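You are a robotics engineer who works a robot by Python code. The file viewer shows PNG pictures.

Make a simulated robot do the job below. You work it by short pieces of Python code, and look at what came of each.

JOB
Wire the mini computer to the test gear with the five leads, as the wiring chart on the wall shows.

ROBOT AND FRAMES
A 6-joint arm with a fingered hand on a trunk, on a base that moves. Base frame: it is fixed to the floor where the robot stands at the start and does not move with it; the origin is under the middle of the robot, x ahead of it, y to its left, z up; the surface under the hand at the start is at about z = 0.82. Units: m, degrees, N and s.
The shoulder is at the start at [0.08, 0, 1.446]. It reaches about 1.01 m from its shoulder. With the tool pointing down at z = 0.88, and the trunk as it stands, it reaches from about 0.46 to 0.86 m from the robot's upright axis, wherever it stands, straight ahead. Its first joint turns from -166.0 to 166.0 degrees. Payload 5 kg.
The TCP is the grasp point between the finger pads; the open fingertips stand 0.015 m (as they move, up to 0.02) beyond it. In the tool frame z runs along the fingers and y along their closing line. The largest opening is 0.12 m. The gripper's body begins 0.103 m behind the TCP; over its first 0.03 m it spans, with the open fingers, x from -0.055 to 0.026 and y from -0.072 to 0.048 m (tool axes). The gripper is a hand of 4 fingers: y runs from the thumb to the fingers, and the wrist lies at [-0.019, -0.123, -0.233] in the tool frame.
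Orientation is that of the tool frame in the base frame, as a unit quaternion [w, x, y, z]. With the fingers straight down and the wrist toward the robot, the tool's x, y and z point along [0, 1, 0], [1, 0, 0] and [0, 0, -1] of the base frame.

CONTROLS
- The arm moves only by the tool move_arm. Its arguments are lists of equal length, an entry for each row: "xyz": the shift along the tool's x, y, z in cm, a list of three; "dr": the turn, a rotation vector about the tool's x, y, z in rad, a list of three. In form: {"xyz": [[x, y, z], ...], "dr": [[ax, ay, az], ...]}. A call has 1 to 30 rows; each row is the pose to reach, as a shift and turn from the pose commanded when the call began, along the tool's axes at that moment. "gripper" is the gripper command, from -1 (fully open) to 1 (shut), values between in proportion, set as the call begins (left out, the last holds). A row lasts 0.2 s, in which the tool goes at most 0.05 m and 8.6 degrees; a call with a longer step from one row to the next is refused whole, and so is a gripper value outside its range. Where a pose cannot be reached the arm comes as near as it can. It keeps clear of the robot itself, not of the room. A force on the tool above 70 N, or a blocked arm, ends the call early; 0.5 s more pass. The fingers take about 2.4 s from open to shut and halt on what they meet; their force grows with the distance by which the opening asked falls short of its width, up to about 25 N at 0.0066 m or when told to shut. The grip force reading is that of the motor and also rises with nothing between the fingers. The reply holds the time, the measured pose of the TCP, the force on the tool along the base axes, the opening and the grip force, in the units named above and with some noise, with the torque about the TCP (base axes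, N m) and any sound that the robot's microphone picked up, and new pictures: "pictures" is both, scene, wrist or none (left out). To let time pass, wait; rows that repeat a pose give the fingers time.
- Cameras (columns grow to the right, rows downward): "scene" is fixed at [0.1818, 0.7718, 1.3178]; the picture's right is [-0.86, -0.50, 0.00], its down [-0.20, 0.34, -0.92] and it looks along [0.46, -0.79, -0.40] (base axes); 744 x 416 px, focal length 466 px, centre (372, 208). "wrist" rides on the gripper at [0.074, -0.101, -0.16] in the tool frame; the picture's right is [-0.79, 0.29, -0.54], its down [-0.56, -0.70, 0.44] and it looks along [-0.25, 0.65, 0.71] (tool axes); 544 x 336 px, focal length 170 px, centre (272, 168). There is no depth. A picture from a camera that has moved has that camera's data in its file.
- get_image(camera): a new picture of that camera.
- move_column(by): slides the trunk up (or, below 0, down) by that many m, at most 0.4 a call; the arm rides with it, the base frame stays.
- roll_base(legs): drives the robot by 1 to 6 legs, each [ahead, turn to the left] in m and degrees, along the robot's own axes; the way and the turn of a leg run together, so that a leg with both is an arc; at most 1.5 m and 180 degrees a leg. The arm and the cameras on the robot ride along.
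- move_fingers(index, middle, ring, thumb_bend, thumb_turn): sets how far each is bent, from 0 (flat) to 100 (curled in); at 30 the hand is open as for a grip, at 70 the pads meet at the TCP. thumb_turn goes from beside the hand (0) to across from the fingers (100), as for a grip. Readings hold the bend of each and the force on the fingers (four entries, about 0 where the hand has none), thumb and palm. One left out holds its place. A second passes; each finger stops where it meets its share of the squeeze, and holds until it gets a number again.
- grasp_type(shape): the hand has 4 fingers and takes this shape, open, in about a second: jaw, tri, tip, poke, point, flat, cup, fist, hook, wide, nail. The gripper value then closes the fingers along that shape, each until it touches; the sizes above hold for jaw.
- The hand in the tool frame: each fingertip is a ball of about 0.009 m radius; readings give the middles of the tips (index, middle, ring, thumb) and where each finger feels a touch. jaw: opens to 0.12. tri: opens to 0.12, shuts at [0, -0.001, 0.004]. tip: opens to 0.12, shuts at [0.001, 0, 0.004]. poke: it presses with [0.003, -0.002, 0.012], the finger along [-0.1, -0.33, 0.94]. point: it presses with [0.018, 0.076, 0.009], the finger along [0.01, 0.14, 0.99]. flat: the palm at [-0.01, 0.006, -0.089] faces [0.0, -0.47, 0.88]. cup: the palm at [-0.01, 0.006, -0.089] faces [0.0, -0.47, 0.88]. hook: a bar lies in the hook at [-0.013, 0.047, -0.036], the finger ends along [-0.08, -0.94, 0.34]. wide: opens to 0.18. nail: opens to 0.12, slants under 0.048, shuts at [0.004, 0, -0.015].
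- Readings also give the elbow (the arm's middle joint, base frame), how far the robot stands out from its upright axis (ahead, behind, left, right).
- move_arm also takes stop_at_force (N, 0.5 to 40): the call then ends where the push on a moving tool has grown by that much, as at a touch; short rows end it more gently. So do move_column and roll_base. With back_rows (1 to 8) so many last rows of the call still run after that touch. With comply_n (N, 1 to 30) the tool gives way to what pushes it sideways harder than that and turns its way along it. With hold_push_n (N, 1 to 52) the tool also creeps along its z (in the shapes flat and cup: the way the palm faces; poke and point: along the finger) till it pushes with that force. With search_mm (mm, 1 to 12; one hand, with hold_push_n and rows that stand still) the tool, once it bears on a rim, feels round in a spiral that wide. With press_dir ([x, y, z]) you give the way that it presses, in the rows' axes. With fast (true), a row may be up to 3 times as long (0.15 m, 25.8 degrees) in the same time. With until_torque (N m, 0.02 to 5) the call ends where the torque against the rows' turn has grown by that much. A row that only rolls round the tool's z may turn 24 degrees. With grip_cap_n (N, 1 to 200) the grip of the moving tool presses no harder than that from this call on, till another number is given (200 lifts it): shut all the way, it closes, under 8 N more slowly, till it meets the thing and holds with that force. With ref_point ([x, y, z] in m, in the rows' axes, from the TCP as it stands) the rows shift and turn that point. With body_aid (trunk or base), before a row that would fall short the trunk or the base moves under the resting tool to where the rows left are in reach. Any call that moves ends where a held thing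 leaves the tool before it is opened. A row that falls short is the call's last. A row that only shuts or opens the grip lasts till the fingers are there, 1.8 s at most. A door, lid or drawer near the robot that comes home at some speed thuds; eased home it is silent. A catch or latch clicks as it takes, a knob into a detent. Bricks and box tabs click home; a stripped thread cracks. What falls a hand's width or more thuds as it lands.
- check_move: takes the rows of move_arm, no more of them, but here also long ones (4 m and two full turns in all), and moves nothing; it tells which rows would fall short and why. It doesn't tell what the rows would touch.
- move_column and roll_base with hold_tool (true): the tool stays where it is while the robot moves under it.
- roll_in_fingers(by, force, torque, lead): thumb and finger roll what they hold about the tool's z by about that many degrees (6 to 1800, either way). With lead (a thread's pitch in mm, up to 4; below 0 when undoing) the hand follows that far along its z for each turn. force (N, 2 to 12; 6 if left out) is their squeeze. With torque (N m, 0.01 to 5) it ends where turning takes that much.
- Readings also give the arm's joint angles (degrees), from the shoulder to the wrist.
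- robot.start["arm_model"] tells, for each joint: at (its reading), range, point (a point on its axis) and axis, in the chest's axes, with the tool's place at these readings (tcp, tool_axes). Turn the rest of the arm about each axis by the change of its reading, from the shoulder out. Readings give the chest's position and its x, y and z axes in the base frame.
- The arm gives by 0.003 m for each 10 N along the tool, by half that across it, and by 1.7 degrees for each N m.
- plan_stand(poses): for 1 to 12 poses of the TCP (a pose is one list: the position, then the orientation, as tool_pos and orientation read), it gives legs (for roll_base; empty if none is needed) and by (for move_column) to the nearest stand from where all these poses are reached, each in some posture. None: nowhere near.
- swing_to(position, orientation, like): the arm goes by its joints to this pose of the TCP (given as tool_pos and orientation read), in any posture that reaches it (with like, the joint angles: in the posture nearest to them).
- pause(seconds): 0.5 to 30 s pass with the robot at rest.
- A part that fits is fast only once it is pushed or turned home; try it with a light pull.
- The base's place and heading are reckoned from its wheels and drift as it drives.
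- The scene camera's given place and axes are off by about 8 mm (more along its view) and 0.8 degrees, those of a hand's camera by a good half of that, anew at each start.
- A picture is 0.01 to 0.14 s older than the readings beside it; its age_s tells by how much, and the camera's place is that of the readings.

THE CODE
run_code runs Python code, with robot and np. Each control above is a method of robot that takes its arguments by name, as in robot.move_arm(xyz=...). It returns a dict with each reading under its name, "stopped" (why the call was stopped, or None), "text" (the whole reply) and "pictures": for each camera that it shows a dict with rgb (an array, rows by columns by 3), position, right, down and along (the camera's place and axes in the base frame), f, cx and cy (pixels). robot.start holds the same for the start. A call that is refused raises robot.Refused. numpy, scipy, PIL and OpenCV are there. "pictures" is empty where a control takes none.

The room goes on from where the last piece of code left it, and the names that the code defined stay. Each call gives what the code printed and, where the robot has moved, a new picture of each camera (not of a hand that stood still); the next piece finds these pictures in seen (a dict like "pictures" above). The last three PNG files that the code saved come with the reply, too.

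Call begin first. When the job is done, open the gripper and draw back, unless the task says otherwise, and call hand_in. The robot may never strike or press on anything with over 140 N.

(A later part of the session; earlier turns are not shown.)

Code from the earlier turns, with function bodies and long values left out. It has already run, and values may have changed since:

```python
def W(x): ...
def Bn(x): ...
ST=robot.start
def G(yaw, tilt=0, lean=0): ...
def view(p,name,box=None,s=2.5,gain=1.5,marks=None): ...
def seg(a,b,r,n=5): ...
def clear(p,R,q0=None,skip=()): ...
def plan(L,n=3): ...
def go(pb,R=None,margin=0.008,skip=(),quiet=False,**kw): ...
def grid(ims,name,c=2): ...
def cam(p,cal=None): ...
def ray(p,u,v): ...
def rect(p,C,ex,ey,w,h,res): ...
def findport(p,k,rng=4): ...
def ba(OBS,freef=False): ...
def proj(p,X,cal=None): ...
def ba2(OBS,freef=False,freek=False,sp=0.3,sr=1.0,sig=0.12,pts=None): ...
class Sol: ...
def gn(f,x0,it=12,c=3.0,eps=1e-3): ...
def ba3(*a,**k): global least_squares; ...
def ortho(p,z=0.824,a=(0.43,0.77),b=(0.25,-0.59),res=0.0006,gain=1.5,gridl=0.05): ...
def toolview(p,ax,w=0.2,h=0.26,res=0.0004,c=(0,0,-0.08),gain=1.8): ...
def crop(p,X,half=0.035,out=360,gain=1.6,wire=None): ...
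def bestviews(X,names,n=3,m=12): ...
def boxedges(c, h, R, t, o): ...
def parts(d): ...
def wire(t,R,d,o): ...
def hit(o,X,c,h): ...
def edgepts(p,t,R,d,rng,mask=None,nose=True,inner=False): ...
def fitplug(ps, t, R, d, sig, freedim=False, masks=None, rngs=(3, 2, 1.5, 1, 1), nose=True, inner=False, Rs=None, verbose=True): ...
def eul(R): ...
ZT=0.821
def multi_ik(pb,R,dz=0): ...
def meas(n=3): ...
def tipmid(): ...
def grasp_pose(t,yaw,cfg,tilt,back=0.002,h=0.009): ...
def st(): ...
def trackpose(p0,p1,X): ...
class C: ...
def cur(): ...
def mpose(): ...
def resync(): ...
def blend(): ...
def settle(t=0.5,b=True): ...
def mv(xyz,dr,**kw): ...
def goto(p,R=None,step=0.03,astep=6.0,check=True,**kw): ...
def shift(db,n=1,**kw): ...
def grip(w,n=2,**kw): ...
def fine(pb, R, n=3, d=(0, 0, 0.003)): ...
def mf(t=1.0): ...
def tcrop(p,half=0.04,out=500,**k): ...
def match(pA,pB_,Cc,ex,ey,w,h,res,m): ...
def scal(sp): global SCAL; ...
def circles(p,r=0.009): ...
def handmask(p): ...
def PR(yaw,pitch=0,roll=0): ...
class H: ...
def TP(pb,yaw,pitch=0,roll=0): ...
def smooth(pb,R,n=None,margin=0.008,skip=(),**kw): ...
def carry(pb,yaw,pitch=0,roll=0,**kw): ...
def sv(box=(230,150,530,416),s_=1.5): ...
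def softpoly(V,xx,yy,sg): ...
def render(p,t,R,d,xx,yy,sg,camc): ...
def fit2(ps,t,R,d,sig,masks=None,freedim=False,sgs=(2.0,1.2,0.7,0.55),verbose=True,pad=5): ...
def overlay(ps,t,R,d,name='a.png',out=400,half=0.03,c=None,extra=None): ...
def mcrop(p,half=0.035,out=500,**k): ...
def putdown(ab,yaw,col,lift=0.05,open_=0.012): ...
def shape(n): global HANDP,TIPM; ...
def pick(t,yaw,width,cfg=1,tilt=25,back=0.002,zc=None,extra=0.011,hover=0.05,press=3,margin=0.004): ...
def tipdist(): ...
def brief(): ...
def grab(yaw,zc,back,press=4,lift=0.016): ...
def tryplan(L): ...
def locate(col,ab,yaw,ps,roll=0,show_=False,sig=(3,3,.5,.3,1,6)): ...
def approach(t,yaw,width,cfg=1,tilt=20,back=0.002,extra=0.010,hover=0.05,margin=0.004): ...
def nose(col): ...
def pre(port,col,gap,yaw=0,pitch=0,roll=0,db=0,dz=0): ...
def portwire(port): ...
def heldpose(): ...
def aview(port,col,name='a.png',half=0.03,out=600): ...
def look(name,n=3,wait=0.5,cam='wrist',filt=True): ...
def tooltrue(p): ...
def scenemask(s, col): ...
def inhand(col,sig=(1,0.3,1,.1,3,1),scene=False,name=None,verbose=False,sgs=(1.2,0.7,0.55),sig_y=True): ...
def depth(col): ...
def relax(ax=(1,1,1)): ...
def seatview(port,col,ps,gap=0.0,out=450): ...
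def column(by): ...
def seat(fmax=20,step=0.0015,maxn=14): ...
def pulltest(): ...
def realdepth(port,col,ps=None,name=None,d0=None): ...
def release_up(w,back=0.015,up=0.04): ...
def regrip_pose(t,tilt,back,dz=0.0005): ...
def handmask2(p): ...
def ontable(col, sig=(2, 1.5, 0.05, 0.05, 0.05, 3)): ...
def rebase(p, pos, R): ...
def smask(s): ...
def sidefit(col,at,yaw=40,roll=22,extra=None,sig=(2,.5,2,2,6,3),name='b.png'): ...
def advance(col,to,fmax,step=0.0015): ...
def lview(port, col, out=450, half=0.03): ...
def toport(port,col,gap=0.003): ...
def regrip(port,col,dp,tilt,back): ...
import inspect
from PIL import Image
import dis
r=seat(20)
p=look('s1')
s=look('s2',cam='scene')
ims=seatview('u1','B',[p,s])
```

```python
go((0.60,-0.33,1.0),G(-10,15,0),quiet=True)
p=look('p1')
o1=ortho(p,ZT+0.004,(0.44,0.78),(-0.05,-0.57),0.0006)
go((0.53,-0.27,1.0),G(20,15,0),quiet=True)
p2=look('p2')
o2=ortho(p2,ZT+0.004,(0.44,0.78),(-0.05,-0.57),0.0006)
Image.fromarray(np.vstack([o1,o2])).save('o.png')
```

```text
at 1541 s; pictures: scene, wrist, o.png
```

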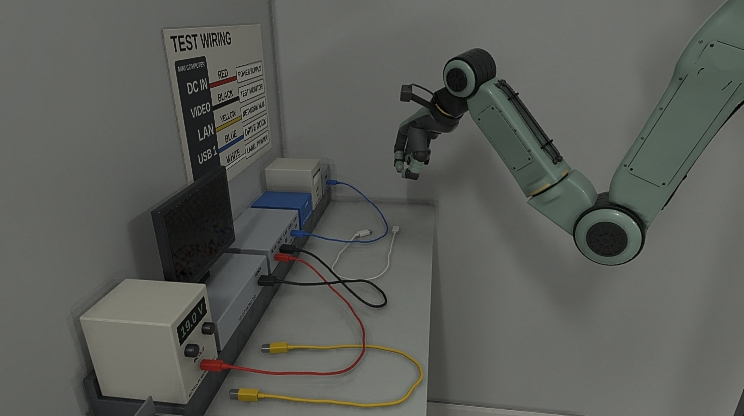

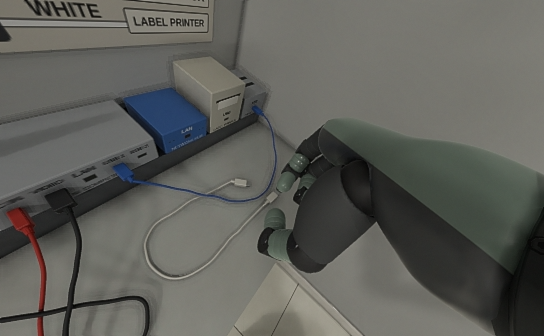

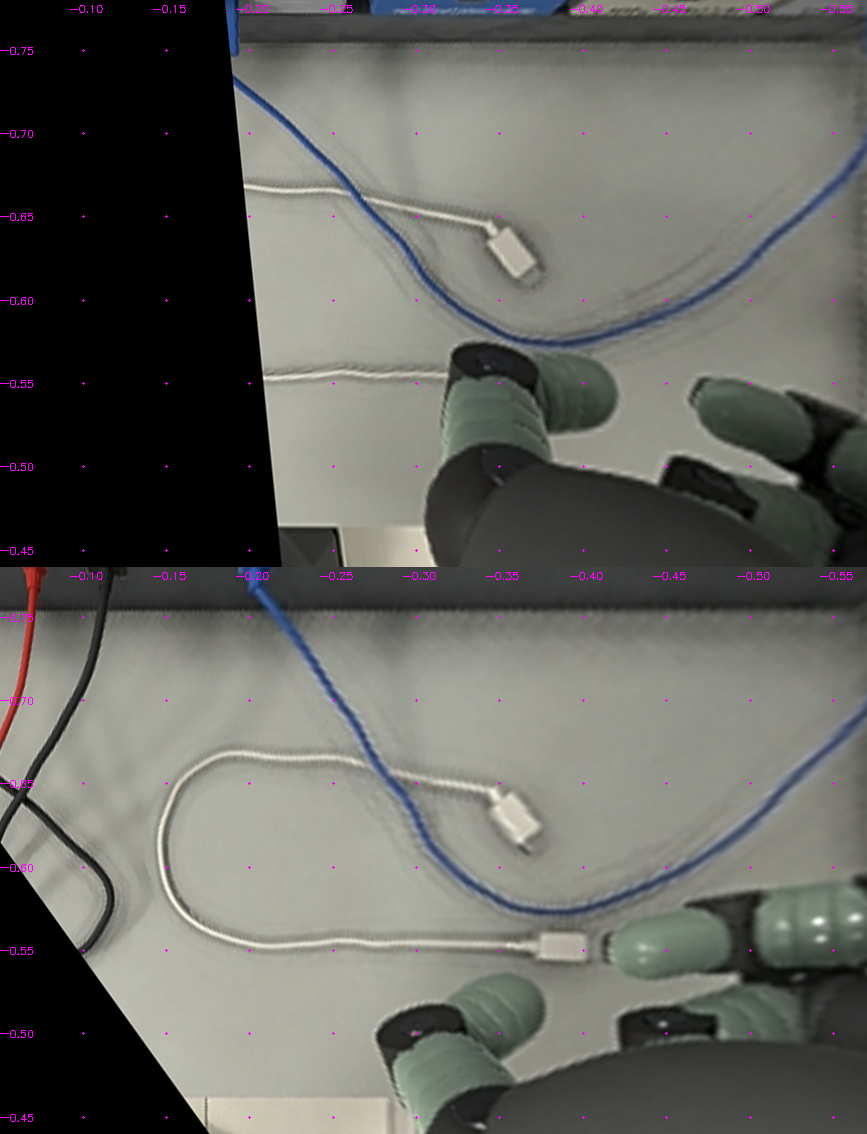

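```python
t,yaw=locate('W',(0.627,-0.358),-143,[p,p2])
print(Bn(t),yaw)
grid(H.im,'a.png',len(H.im))
for tilt in (0,8,-8):
    gp=grasp_pose(t,yaw,-1,tilt,0.0)
    print(tilt,gp[0],gp[1][:,2])
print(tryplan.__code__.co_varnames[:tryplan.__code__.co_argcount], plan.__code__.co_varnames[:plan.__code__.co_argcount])
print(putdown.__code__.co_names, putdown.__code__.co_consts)
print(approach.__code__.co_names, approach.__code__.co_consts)
```

```text
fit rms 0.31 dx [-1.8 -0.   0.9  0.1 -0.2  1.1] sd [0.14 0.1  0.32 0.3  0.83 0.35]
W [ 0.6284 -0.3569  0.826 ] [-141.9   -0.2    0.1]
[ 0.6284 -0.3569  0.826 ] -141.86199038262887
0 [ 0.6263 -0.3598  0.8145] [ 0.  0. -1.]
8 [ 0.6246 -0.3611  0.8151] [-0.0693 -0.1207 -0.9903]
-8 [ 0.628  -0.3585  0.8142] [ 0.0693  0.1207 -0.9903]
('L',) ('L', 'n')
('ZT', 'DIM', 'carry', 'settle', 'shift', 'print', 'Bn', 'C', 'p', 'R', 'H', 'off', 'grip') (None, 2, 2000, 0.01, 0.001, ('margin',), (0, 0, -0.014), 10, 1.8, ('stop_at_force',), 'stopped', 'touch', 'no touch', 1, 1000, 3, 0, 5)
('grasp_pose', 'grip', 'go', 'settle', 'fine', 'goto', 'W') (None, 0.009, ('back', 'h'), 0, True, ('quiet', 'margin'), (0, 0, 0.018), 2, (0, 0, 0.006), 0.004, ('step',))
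at 1541 s; pictures: a.png
```

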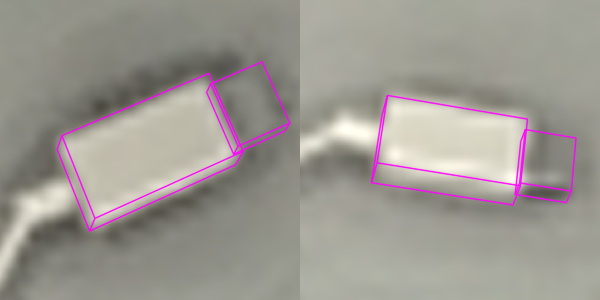

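```python
def gp_(a,b,yaw,cfg,tilt,dz=0,back=0.0):
    q,R=grasp_pose(W(np.array([a,b,0.825])),yaw,cfg,tilt,back)
    return q+np.array([0,0,dz]),R
for tilt in (0,-8):
    L=[gp_(0.628,-0.357,-142,-1,tilt,0.06),gp_(0.628,-0.357,-142,-1,tilt),gp_(0.63,-0.357,-90,-1,tilt,0.03),gp_(0.65,-0.35,-45,-1,tilt,0.03),gp_(0.66,-0.35,-20,-1,tilt,0.03),gp_(0.66,-0.35,-20,-1,tilt,0.0)]
    print(tilt); r=plan(L); print(r)
```

```text
0
[ 0.626 -0.36   0.874] [  6.  22.   0.  89. -15. -77.  23.] err 0.0 [(0.059, 'tips', 'table'), (0.062, 'index', 'table'), (0.063, 'thumb', 'table')]
[ 0.626 -0.36   0.814] [  6.  21.   0.  81. -15. -68.  26.] err 0.0 [(-0.001, 'tips', 'table'), (0.002, 'index', 'table'), (0.003, 'thumb', 'table')]
[ 0.631 -0.36   0.844] [ 17.  27.   0.  76.  23. -74. -39.] err 0.0 [(0.029, 'tips', 'table'), (0.032, 'index', 'table'), (0.033, 'thumb', 'table')]
[ 0.653 -0.352  0.844] [ 18.  46.   0.  41.  37. -85. -87.] err 0.0 [(0.029, 'tips', 'table'), (0.032, 'index', 'table'), (0.033, 'palm', 'prn')]
[ 0.664 -0.35   0.844] [  16.   61.    0.   12.   35.  -84. -115.] err 22.8 [(0.029, 'tips', 'table'), (0.03, 'palm', 'low'), (0.031, 'curled', 'low')]
[ 0.664 -0.35   0.814] [  16.   59.    0.   12.   35.  -81. -116.] err 32.1 [(-0.001, 'tips', 'table'), (0.002, 'index', 'table'), (0.003, 'thumb', 'table')]
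None
-8
[ 0.628 -0.359  0.874] [  9.  21.   0.  90.  -7. -74.  23.] err 0.0 [(0.059, 'tips', 'table'), (0.062, 'index', 'table'), (0.063, 'thumb', 'table')]
[ 0.628 -0.359  0.814] [  9.  19.   0.  82.  -7. -64.  25.] err 0.0 [(-0.001, 'tips', 'table'), (0.002, 'index', 'table'), (0.003, 'thumb', 'table')]
[ 0.631 -0.358  0.844] [ 19.  30.   0.  70.  30. -77. -39.] err 0.0 [(0.029, 'tips', 'table'), (0.032, 'index', 'table'), (0.033, 'thumb', 'table')]
[ 0.652 -0.35   0.844] [ 18.  60.   0.  12.  38. -79. -92.] err 4.2 [(0.023, 'palm', 'prn'), (0.027, 'palm', 'low'), (0.029, 'tips', 'table')]
[ 0.662 -0.35   0.844] [  15.   62.    0.   12.   33.  -87. -109.] err 44.0 [(0.017, 'palm', 'low'), (0.017, 'palm', 'prn'), (0.024, 'curled', 'low')]
[ 0.662 -0.35   0.814] [  15.   60.    0.   12.   33.  -85. -111.] err 53.2 [(-0.001, 'tips', 'table'), (0.002, 'index', 'table'), (0.003, 'thumb', 'table')]
None
at 1541 s; pictures: none, as the robot has not moved
```

```python
for tilt in (8,14):
    L=[gp_(0.628,-0.357,-142,-1,tilt,0.06),gp_(0.628,-0.357,-142,-1,tilt),gp_(0.63,-0.357,-90,-1,tilt,0.03),gp_(0.65,-0.35,-45,-1,tilt,0.03),gp_(0.66,-0.345,-30,-1,tilt,0.03),gp_(0.66,-0.345,-30,-1,tilt,0.0),gp_(0.66,-0.345,-15,-1,tilt,0.0)]
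    print(tilt); r=plan(L)
```

```text
8
[ 0.624 -0.361  0.875] [  3.  24.   0.  86. -22. -79.  22.] err 0.0 [(0.059, 'tips', 'table'), (0.062, 'index', 'table'), (0.064, 'thumb', 'table')]
[ 0.624 -0.361  0.815] [  3.  23.   0.  78. -23. -71.  26.] err 0.0 [(-0.001, 'tips', 'table'), (0.002, 'index', 'table'), (0.004, 'thumb', 'table')]
[ 0.631 -0.363  0.845] [ 14.  24.   0.  81.  16. -71. -40.] err 0.0 [(0.029, 'tips', 'table'), (0.032, 'index', 'table'), (0.034, 'thumb', 'table')]
[ 0.655 -0.353  0.845] [ 18.  39.   0.  55.  36. -84. -88.] err 0.0 [(0.029, 'tips', 'table'), (0.032, 'index', 'table'), (0.034, 'thumb', 'table')]
[ 0.665 -0.347  0.845] [  17.   48.    0.   38.   38.  -86. -104.] err 0.0 [(0.029, 'tips', 'table'), (0.032, 'index', 'table'), (0.033, 'curled', 'low')]
[ 0.665 -0.347  0.815] [  17.   51.    0.   26.   39.  -79. -109.] err 0.0 [(-0.001, 'tips', 'table'), (0.002, 'index', 'table'), (0.004, 'thumb', 'table')]
[ 0.666 -0.345  0.815] [  16.   59.    0.   12.   37.  -80. -125.] err 16.9 [(-0.001, 'tips', 'table'), (0.002, 'index', 'table'), (0.004, 'thumb', 'table')]
14
[ 0.623 -0.362  0.876] [  1.  26.   0.  83. -28. -81.  22.] err 0.0 [(0.059, 'tips', 'table'), (0.062, 'index', 'table'), (0.063, 'thumb', 'table')]
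[ 0.623 -0.362  0.816] [  1.  25.   0.  75. -29. -73.  27.] err 0.0 [(-0.001, 'tips', 'table'), (0.002, 'index', 'table'), (0.003, 'thumb', 'table')]
[ 0.631 -0.364  0.846] [ 12.  22.   0.  84.  11. -68. -40.] err 0.0 [(0.029, 'tips', 'table'), (0.032, 'index', 'table'), (0.033, 'thumb', 'table')]
[ 0.656 -0.354  0.846] [ 17.  35.   0.  62.  36. -81. -90.] err 0.0 [(0.029, 'tips', 'table'), (0.032, 'index', 'table'), (0.033, 'thumb', 'table')]
[ 0.667 -0.348  0.846] [  17.   42.    0.   49.   39.  -85. -105.] err 0.0 [(0.029, 'tips', 'table'), (0.032, 'index', 'table'), (0.033, 'thumb', 'table')]
[ 0.667 -0.348  0.816] [  17.   43.    0.   42.   39.  -81. -109.] err 0.0 [(-0.001, 'tips', 'table'), (0.002, 'index', 'table'), (0.003, 'thumb', 'table')]
[ 0.667 -0.346  0.816] [  17.   58.    0.   12.   40.  -78. -130.] err 3.3 [(-0.001, 'tips', 'table'), (0.002, 'index', 'table'), (0.003, 'thumb', 'table')]
at 1541 s; pictures: none, as the robot has not moved
```

```python
approach(t,yaw,0.015,cfg=-1,tilt=12,back=0.0,extra=0.009)
brief()
```

```text
pB [ 0.624  -0.3616  0.8217] tipz 14.8 F [ 0.  -0.1 -0.3] d 42.8 gf 0.1 ff 0.1 0.0 mid [  3.6  -0.5 -15.2]
at 1548 s; pictures: scene, wrist
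```

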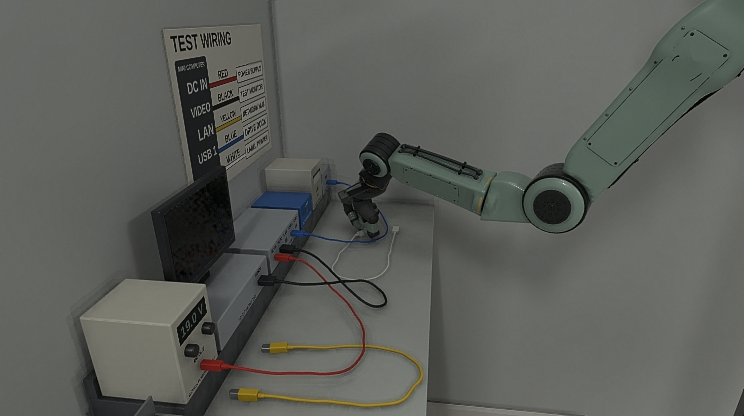

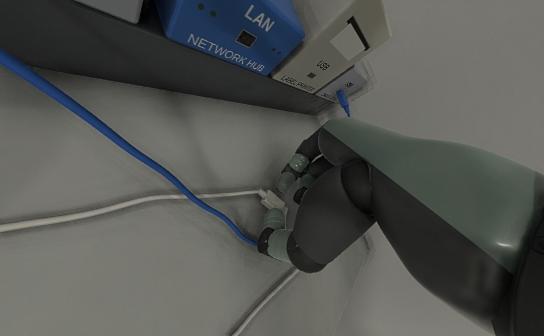

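```python
r=grab(yaw,0.8248,0.0,press=4)
grip(0,2,grip_cap_n=200)
shift((0,0,0.006),2)
brief()
print(H.off*1000, Bn(heldpose()[0]), eul(heldpose()[1]))
```

```text
touch
pB [ 0.623  -0.3598  0.8162] tipz 9.3 F [-0.2  0.3  2. ] d 42.8 gf 0.1 ff 1.5 0.0 mid [  3.6  -0.5 -15.2]
pB [ 0.623  -0.3613  0.8156] tipz 9.9 F [-0.4 -0.7  3.9] d 30.3 gf 5.2 ff 6.7 3.7 mid [  3.7  -2.6 -16.4]
pB [ 0.623  -0.3613  0.8156] tipz 9.5 F [-0.2 -1.2  4.6] d 31.1 gf 10.2 ff 11.3 8.8 mid [  4.1  -2.3 -16.2]
pB [ 0.6233 -0.3601  0.8305] tipz 24.2 F [-0.1 -0.   0.1] d 30.4 gf 10.4 ff 7.7 7.7 mid [  4.5  -2.  -16. ]
pB [ 0.6233 -0.3601  0.8365] tipz 29.6 F [ 0.1  0.5 -0.4] d 31.1 gf 11.1 ff 9.9 9.7 mid [  4.   -2.3 -15.3]
[  5.2965  -2.2675 -10.5451] [ 0.6277 -0.3537  0.8457] [-141.8666   -0.0734   -0.0424]
at 1558 s; pictures: scene, wrist
```

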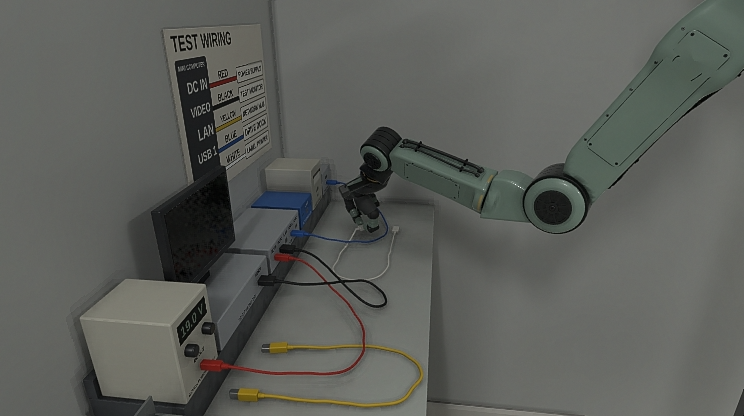

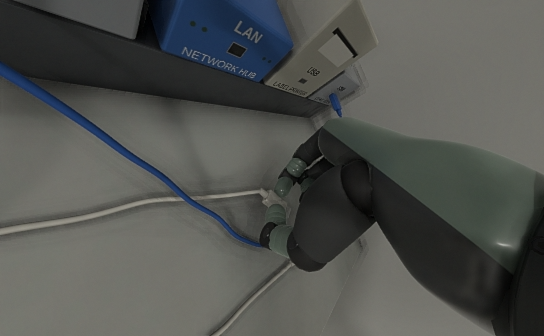

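```python
carry((0.638,-0.358,0.85),-100,margin=0.004)
brief()
carry((0.652,-0.358,0.85),-60,margin=0.004)
brief()
carry((0.662,-0.358,0.846),-27,margin=0.004)
brief()
```

```text
pB [ 0.639  -0.3657  0.8408] tipz 33.8 F [-0.1 -0.2  0.6] d 29.6 gf 14.9 ff 12.5 12.4 mid [  5.   -3.2 -15.4]
pB [ 0.6577 -0.3632  0.8408] tipz 33.7 F [ 0.1 -0.4 -0.5] d 29.2 gf 15.5 ff 12.8 12.7 mid [  5.8  -3.1 -15.4]
pB [ 0.6696 -0.3593  0.8368] tipz 29.9 F [ 0.4 -1.1 -0.5] d 29.0 gf 16.1 ff 13.3 13.2 mid [  6.2  -2.9 -15.8]
at 1568 s; pictures: scene, wrist
```

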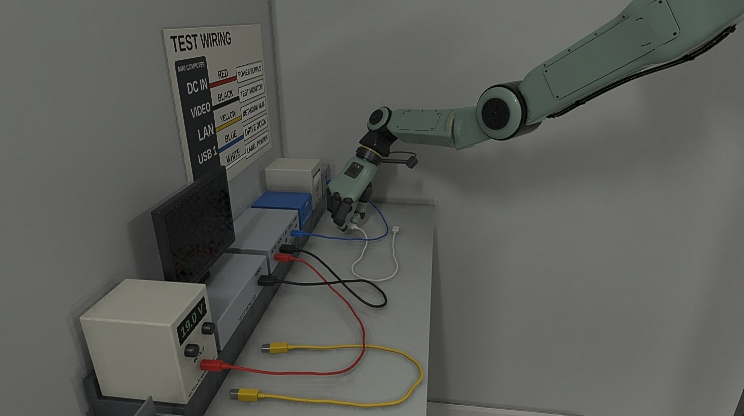

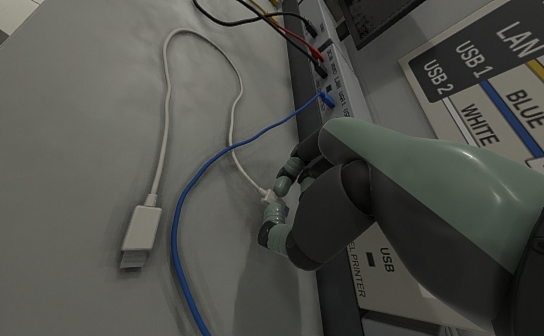

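```python
putdown((0.662,-0.358),-27,'W',lift=0.05,open_=0.010)
brief()
p=look('p1')
t,yaw=locate('W',(0.662,-0.358),-35,[p],sig=(4,4,0.5,0.3,1,15))
grid(H.im,'a.png',len(H.im))
```

```text
touch [ 0.6631 -0.3586  0.827 ]
pB [ 0.6707 -0.3599  0.8678] tipz 60.4 F [-1.2  0.5 -0.3] d 44.7 gf 0.1 ff 0.0 0.0 mid [  3.2  -0.8 -14.6]
fit rms 0.42 dx [  2.2  -0.1   1.1   0.8  -0.3 -33. ] sd [0.24 0.27 0.43 0.27 0.67 0.54]
W [ 0.6638 -0.3594  0.8262] [-68.   -0.1   0.9]
at 1578 s; pictures: scene, wrist, a.png
```

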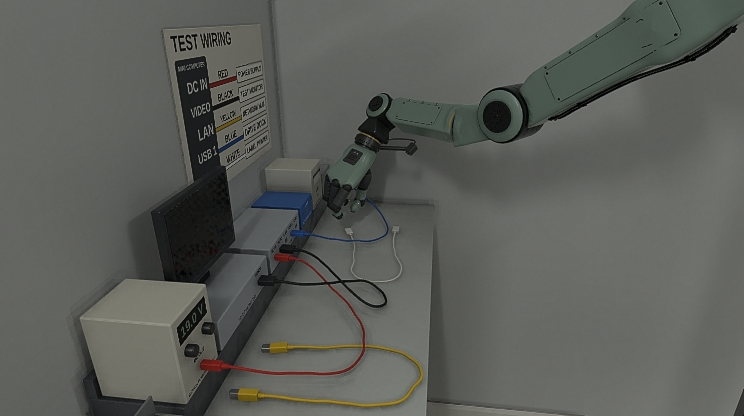

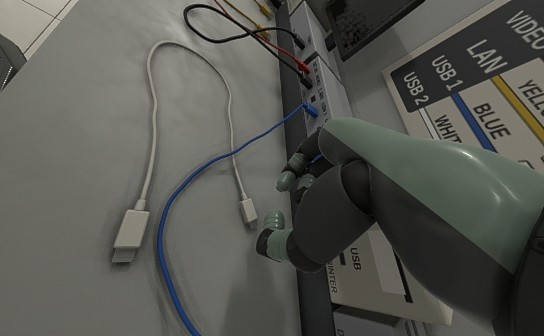

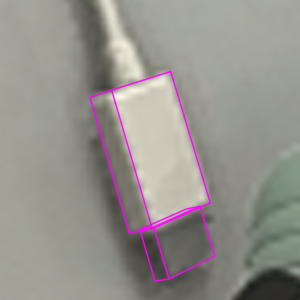

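```python
for tilt in (5,12,20,26):
    L=[gp_(0.655,-0.36,-10,1,tilt,0.08),gp_(0.655,-0.36,-45,1,tilt,0.05),gp_(0.664,-0.359,-55,1,tilt,0.0,0.004),gp_(0.664,-0.359,-68,1,tilt,0.0,0.004)]
    print(tilt); r=plan(L)
print([ (j['range']) for j in robot.start['arm_model']['joints']] if 'joints' in robot.start['arm_model'] else robot.start['arm_model'])
```

```text
5
[ 0.653 -0.361  0.894] [ -2.  34.   0.  72. -36. -93.  76.] err 0.0 [(0.079, 'tips', 'table'), (0.08, 'thumb', 'low'), (0.082, 'index', 'table')]
[ 0.653 -0.359  0.864] [  -3.   50.    0.   37.  -35. -100.  116.] err 0.0 [(0.043, 'cam', 'prn'), (0.049, 'thumb', 'low'), (0.049, 'tips', 'table')]
[ 0.66  -0.355  0.814] [ -3.  59.   0.  12. -32. -89. 134.] err 20.5 [(-0.001, 'tips', 'table'), (0.002, 'cam', 'prn'), (0.002, 'index', 'table')]
[ 0.661 -0.354  0.814] [ -3.  59.   0.  12. -27. -92. 143.] err 39.0 [(-0.022, 'cam', 'prn'), (-0.001, 'tips', 'table'), (0.002, 'index', 'table')]
12
[ 0.655 -0.361  0.894] [ -2.  30.   0.  78. -34. -89.  78.] err 0.0 [(0.079, 'tips', 'table'), (0.081, 'thumb', 'low'), (0.082, 'index', 'table')]
[ 0.654 -0.361  0.864] [ -4.  44.   0.  48. -38. -99. 118.] err 0.0 [(0.049, 'tips', 'table'), (0.052, 'index', 'table'), (0.053, 'thumb', 'low')]
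[ 0.661 -0.356  0.814] [ -5.  57.   0.  12. -35. -86. 139.] err 8.8 [(-0.001, 'tips', 'table'), (0.002, 'index', 'table'), (0.003, 'thumb', 'table')]
[ 0.661 -0.355  0.814] [ -4.  58.   0.  12. -31. -90. 149.] err 29.8 [(-0.005, 'cam', 'prn'), (-0.001, 'tips', 'table'), (0.002, 'index', 'table')]
20
[ 0.657 -0.361  0.894] [ -1.  25.   0.  84. -33. -83.  82.] err 0.0 [(0.079, 'tips', 'table'), (0.082, 'index', 'table'), (0.082, 'thumb', 'low')]
[ 0.656 -0.362  0.864] [ -6.  38.   0.  56. -42. -96. 121.] err 0.0 [(0.049, 'tips', 'table'), (0.052, 'index', 'table'), (0.053, 'thumb', 'table')]
[ 0.662 -0.358  0.814] [ -6.  52.   0.  22. -40. -87. 143.] err 0.0 [(-0.001, 'tips', 'table'), (0.002, 'index', 'table'), (0.003, 'thumb', 'table')]
[ 0.662 -0.358  0.814] [ -6.  57.   0.  12. -36. -88. 155.] err 21.8 [(-0.001, 'tips', 'table'), (0.002, 'index', 'table'), (0.003, 'thumb', 'table')]
26
[ 0.658 -0.362  0.895] [ -1.  22.   0.  87. -32. -78.  85.] err 0.0 [(0.079, 'tips', 'table'), (0.082, 'index', 'table'), (0.083, 'thumb', 'low')]
[ 0.657 -0.363  0.865] [ -7.  35.   0.  60. -44. -93. 125.] err 0.0 [(0.049, 'tips', 'table'), (0.052, 'index', 'table'), (0.053, 'thumb', 'table')]
[ 0.663 -0.359  0.815] [ -8.  46.   0.  31. -43. -88. 145.] err 0.0 [(-0.001, 'tips', 'table'), (0.002, 'index', 'table'), (0.003, 'thumb', 'table')]
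[ 0.663 -0.359  0.815] [ -7.  56.   0.  12. -40. -87. 160.] err 17.6 [(-0.001, 'tips', 'table'), (0.002, 'index', 'table'), (0.003, 'thumb', 'table')]
{'at': [-6.25, 39.2, 0.0, 106.43, -3.97, -108.75, 3.72], 'range': [[-164.0, 164.0], [-66.0, 124.0], [0.0, 0.0], [2.0, 147.0], [-164.0, 164.0], [-115.0, 115.0], [-172.0, 172.0]], 'point': [[0.0798, 0.0, 0.1051], [0.0798, 0.0, 0.0001], [0.1566, 0.0084, -0.0946], [0.3655, 0.0313, -0.2909], [0.4583, 0.0414, -0.223], [0.5879, 0.0556, -0.0322], [0.6301, 0.0556, -0.0881]], 'axis': [[0.0001, 0.0, -1.0], [0.1089, -0.9941, 0.0], [0.0, 0.0, 0.0], [0.1089, -0.9941, 0.0], [0.5611, 0.0614, 0.8255], [0.0519, -0.9979, 0.039], [0.6019, 0.0, -0.7986]], 'slides': [False, False, False, False, False, False, False], 'tcp': [0.7109, 0.0751, -0.2652], 'tool_axes': [[0.0, 1.0, 0.0], [1.0, 0.0, 0.0001], [0.0001, 0.0, -1.0]]}
at 1578 s; pictures: none, as the robot has not moved
```

```python
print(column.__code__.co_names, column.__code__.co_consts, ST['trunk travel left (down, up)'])
q,R=gp_(0.64,-0.35,-27,-1,12,0.12); go(q,R,quiet=True)
go((0.60,-0.32,1.0),G(80,10,0),quiet=True)
go((0.60,-0.32,1.07),G(0,15,0))
column(-0.10)
brief()
print(ST['chest position'])
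for tilt in (18,22):
    L=[gp_(0.655,-0.36,-10,1,tilt,0.12),gp_(0.655,-0.36,-45,1,tilt,0.07),gp_(0.664,-0.359,-68,1,tilt,0.05,0.004),gp_(0.664,-0.359,-68,1,tilt,0.0,0.004)]
    print(tilt); r=plan(L,6)
```

```text
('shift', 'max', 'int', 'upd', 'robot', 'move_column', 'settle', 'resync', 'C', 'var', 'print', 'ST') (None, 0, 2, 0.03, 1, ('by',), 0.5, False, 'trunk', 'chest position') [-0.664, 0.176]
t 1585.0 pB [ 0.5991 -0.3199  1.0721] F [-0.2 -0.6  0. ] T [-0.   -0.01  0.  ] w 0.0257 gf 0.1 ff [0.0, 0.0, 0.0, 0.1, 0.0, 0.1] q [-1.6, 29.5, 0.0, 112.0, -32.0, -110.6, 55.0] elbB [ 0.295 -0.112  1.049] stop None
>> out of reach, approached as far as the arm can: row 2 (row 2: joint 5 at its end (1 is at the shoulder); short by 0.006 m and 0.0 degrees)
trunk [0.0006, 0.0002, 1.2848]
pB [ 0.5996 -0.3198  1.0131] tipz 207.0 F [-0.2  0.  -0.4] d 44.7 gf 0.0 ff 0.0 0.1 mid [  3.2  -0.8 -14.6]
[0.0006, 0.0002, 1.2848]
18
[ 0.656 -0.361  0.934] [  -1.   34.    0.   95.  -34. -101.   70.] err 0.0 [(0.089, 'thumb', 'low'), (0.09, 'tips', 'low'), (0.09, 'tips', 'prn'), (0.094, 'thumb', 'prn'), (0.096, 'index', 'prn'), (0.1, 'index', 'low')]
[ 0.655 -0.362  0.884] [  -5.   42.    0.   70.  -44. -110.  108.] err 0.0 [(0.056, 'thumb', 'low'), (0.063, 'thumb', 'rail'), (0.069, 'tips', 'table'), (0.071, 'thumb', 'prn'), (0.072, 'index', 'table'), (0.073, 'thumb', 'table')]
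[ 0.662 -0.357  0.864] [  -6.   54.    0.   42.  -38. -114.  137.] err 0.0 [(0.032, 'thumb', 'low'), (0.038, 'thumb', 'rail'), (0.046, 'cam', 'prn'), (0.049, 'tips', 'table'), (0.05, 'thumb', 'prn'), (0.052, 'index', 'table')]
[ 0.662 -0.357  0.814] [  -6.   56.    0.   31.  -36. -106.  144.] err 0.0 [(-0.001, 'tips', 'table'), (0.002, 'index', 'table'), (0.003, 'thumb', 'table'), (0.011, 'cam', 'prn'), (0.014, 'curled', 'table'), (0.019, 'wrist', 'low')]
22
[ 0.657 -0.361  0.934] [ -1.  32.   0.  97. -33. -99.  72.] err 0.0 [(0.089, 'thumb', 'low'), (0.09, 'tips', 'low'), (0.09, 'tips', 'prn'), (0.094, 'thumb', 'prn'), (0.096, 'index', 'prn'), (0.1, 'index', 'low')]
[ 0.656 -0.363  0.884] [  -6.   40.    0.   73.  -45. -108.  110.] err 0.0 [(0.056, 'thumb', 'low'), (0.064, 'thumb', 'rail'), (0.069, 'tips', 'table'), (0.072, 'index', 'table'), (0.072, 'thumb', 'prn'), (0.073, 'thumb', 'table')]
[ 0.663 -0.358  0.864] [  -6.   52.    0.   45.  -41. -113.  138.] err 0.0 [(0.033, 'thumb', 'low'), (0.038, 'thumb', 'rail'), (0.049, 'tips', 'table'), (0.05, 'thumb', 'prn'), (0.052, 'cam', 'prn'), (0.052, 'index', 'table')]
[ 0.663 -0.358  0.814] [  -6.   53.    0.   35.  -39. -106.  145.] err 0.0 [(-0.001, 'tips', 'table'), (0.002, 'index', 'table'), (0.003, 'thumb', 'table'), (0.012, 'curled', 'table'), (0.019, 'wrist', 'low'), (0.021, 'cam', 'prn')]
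at 1588 s; pictures: scene, wrist
```

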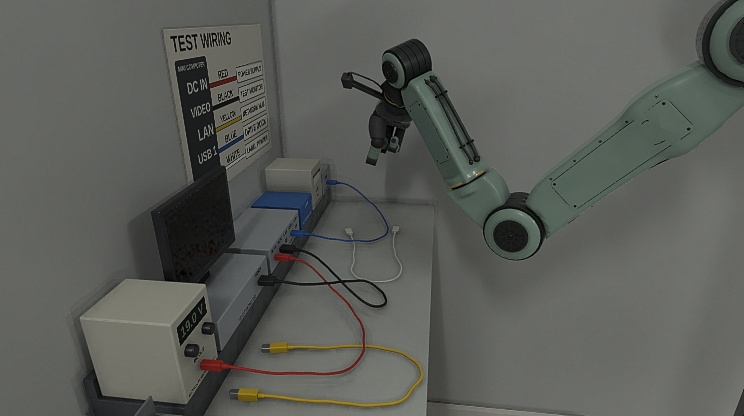

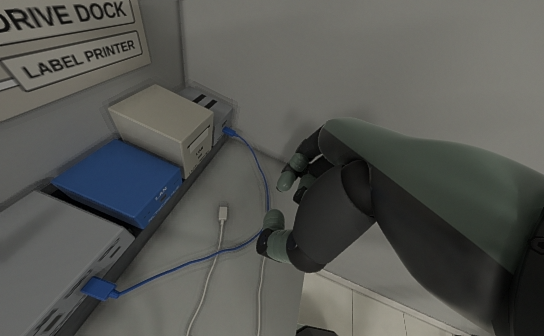

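```python
q,R=gp_(0.655,-0.36,-10,1,21,0.12); go(q,R,quiet=True)
q,R=gp_(0.655,-0.36,-45,1,21,0.07); go(q,R,quiet=True)
p0=look('p0')
q,R=gp_(0.664,-0.359,-66,1,21,0.04,0.004); go(q,R)
p=look('p1')
t,yaw=locate('W',(0.664,-0.359),-68,[p0,p],sig=(4,4,0.5,0.3,1,15))
grid(H.im,'a.png',len(H.im))
```

```text
t 1592.6 pB [ 0.6615 -0.3574  0.8552] F [-0.6  0.1  1.5] T [-0.02  0.01 -0.01] w 0.0257 gf 0.2 ff [0.0, 0.1, 0.0, 0.0, 0.0, 0.0] q [-6.4, 51.4, 0.0, 45.7, -40.6, -111.9, 137.4] elbB [ 0.405 -0.121  1.063] stop None
fit rms 0.5 dx [-9.   0.2  0.2 -0.1 -2.9  8. ] sd [0.07 0.17 0.34 0.29 0.59 0.35]
W [ 0.6608 -0.3506  0.8253] [-60.   -2.9  -0.3]
at 1593 s; pictures: scene, wrist, a.png
```

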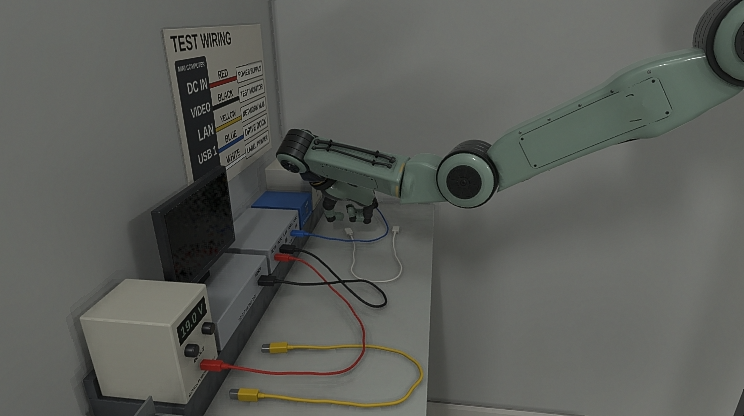

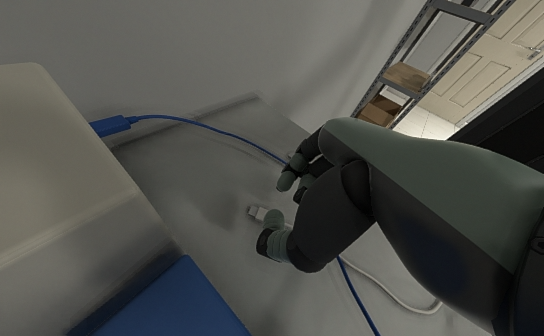

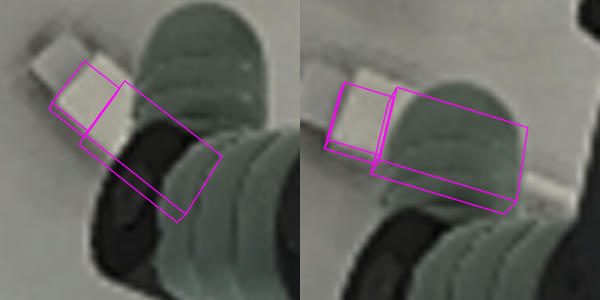

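```python
print(mf())
q,R=gp_(0.664,-0.359,-66,1,21,0.03,0.022); go(q,R,quiet=True)
p=look('p1')
t,yaw=locate('W',(0.664,-0.359),-68,[p],sig=(2,2,0.5,0.3,1,6))
grid(H.im,'a.png',len(H.im)); print(mf())
```

```text
[ 0.1951  0.0291 -0.05  ]
fit rms 0.5 dx [-0.3  0.3  0.8 -0.1 -3.  -0.6] sd [0.08 0.22 0.42 0.28 0.7  0.42]
W [ 0.6642 -0.3586  0.8259] [-68.6  -3.   -0.1]
[-0.0225 -0.0556 -0.04  ]
at 1596 s; pictures: scene, wrist, a.png
```

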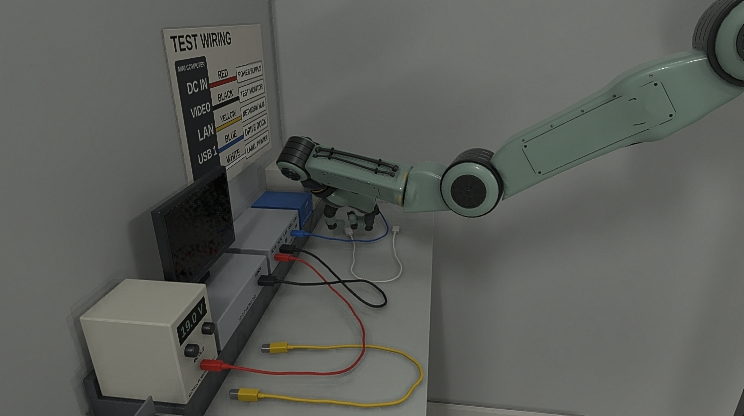

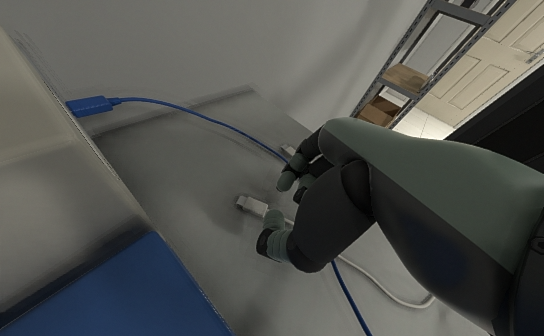

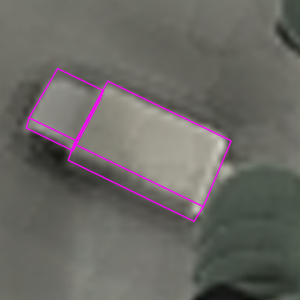

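```python
q,R=grasp_pose(t,yaw,1,21,0.004)
go(q+np.array([0,0,0.03]),R,quiet=True,margin=0.004)
go(q+np.array([0,0,0.012]),R,quiet=True,margin=0.004,step=0.004,stop_at_force=4)
print(ST['stopped'],mf())
approach(t,yaw,0.015,cfg=1,tilt=21,back=0.004,extra=0.009,hover=0.018)
brief()
```

```text
None [0.3046 0.0064 0.15  ]
pB [ 0.6627 -0.3574  0.8203] tipz 14.6 F [ 0.2 -0.7 -0.2] d 42.4 gf 0.1 ff 0.1 0.1 mid [  3.5  -0.1 -15. ]
at 1605 s; pictures: scene, wrist
```

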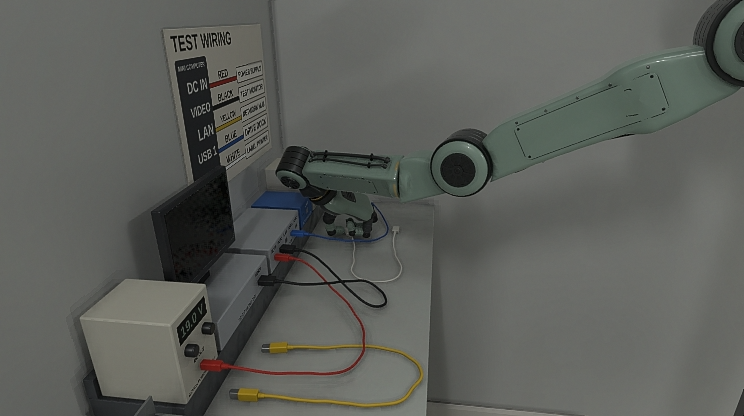

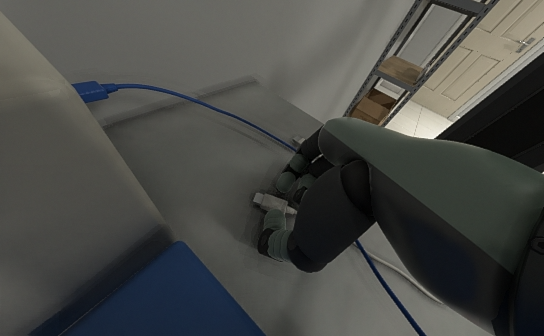

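```python
r=grab(yaw,0.8248,0.004,press=4)
grip(0,2,grip_cap_n=200)
shift((0,0,0.015),3)
brief()
inhand('W',sig=(1.5,.5,1,.03,3,1))
grid(H.im,'a.png',len(H.im))
print(H.off*1000, Bn(heldpose()[0]), eul(heldpose()[1]))
```

```text
touch
pB [ 0.6634 -0.3565  0.8154] tipz 10.3 F [-0.2 -1.1  1.1] d 43.6 gf 0.1 ff 0.2 0.1 mid [  3.4  -0.7 -15.8]
pB [ 0.6622 -0.3581  0.8141] tipz 9.2 F [0.3 0.8 4.6] d 31.3 gf 5.2 ff 4.6 6.7 mid [  3.9  -2.6 -15.7]
pB [ 0.6622 -0.3581  0.8141] tipz 9.4 F [ 0.6 -0.3  3.1] d 30.4 gf 10.5 ff 9.1 9.8 mid [  4.2  -2.1 -15.8]
pB [ 0.6631 -0.3584  0.8282] tipz 23.2 F [ 0.2  0.1 -0.5] d 31.2 gf 4.3 ff 4.2 4.2 mid [  3.9  -3.1 -15.7]
pB [ 0.6631 -0.3584  0.8432] tipz 38.4 F [ 0.1  0.2 -0.1] d 31.0 gf 11.8 ff 9.6 9.8 mid [  4.9  -3.3 -15.6]
held: off [  7.6  -2.4 -10.1] rel tips [ 5.1 -1.2 -3.2] ypr [-65.2  10.8   0.3] nose [ 676.2 -381.3  850.4] d 31.0 gf 11.0
[  7.5902  -2.404  -10.1371] [ 0.6665 -0.3604  0.8548] [-65.1538  10.7556   0.3036]
at 1616 s; pictures: scene, wrist, a.png
```

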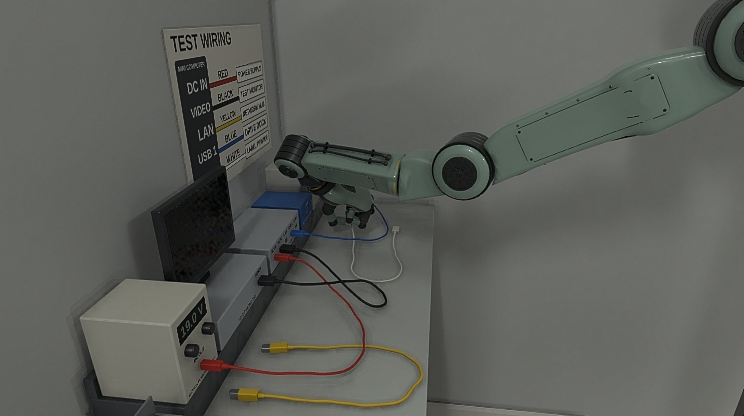

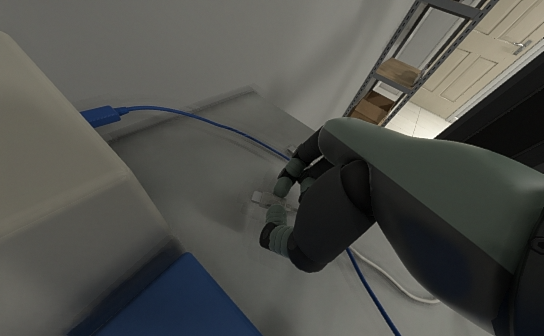

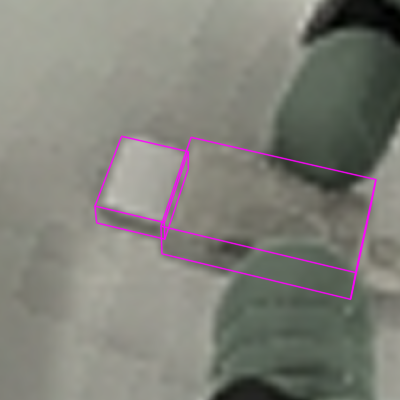

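```python
def setrel(yaw=None,pitch=None,roll=None):
    p_,R_=heldpose(); e=eul(R_)
    y=e[0] if yaw is None else yaw; pt=e[1] if pitch is None else pitch; r=e[2] if roll is None else roll
    Rt=R_@H.Rrel.T
    H.Rrel=Rt.T@PR(y,pt,r)
setrel(-68,4,0)
print(eul(heldpose()[1]))
carry((0.655,-0.36,0.875),-35,margin=0.004)
carry((0.665,-0.35,0.90),0,margin=0.004)
brief()
r=sidefit('W',(0.675,-0.33,0.91),yaw=45,roll=12,sig=(1,.4,1.5,.03,6,2))
print(H.off*1000)
```

```text
[-67.7233  -4.033    0.8794]
pB [ 0.6606 -0.3525  0.8881] tipz 83.0 F [ 1.2 -0.4 -0.4] d 30.2 gf 11.2 ff 9.3 9.4 mid [  5.2  -2.9 -15.1]
side: d ypr [  4.9 -12.2  -0.5] rel tips [ 2.8 -0.7 -8.6] d 30.5 gf 11.4
[ 6.8445 -2.9127 -6.3243]
at 1626 s; pictures: scene, wrist, b.png
```

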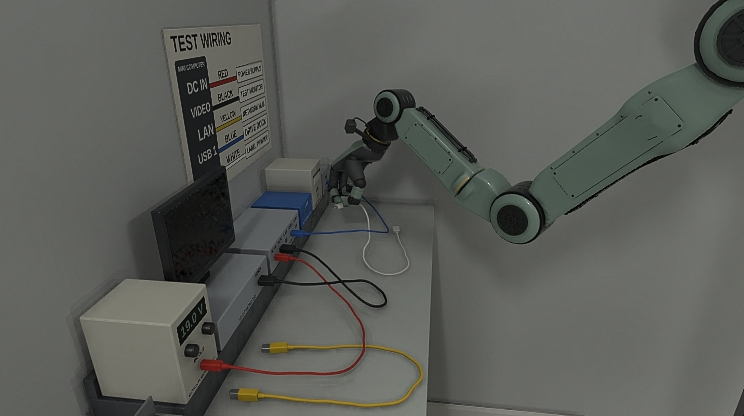

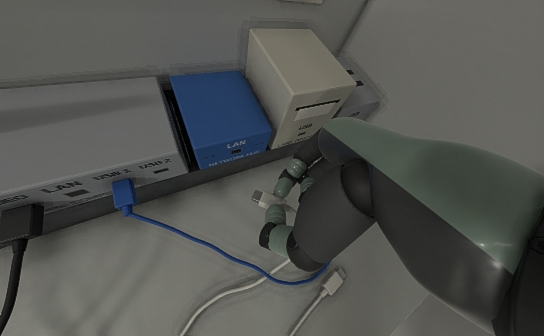

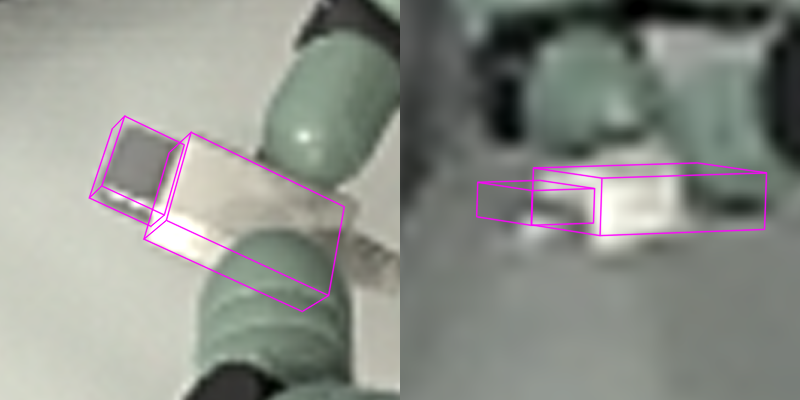

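```python
print(eul(PR(10,4,0)), eul(PR(10,0,5)))
dis.dis(heldpose)
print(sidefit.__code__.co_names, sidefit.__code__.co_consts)
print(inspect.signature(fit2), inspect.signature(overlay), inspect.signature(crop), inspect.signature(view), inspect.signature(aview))
```

```text
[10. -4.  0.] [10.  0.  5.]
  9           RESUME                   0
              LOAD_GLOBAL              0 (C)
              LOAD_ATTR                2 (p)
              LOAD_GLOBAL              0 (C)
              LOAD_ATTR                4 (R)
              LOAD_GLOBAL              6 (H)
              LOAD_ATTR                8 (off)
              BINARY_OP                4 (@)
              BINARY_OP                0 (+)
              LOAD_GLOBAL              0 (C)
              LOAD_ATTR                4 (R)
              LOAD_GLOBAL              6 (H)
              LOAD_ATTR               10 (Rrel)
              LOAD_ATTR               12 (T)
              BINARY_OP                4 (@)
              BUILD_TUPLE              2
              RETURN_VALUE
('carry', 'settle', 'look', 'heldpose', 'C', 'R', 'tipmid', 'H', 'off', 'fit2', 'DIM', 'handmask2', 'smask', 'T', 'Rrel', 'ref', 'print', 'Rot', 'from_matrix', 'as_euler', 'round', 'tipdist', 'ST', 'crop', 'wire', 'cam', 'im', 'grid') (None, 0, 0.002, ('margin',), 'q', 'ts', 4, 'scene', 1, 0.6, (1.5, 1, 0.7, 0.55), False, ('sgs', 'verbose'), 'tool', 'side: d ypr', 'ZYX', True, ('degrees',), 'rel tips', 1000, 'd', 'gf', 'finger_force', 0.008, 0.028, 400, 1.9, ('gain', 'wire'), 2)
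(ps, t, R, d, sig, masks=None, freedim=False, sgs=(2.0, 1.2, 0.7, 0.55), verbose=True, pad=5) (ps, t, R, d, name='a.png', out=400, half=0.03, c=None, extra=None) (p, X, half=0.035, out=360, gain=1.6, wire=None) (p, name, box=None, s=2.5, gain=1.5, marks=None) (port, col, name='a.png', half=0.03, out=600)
at 1626 s; pictures: none, as the robot has not moved
```

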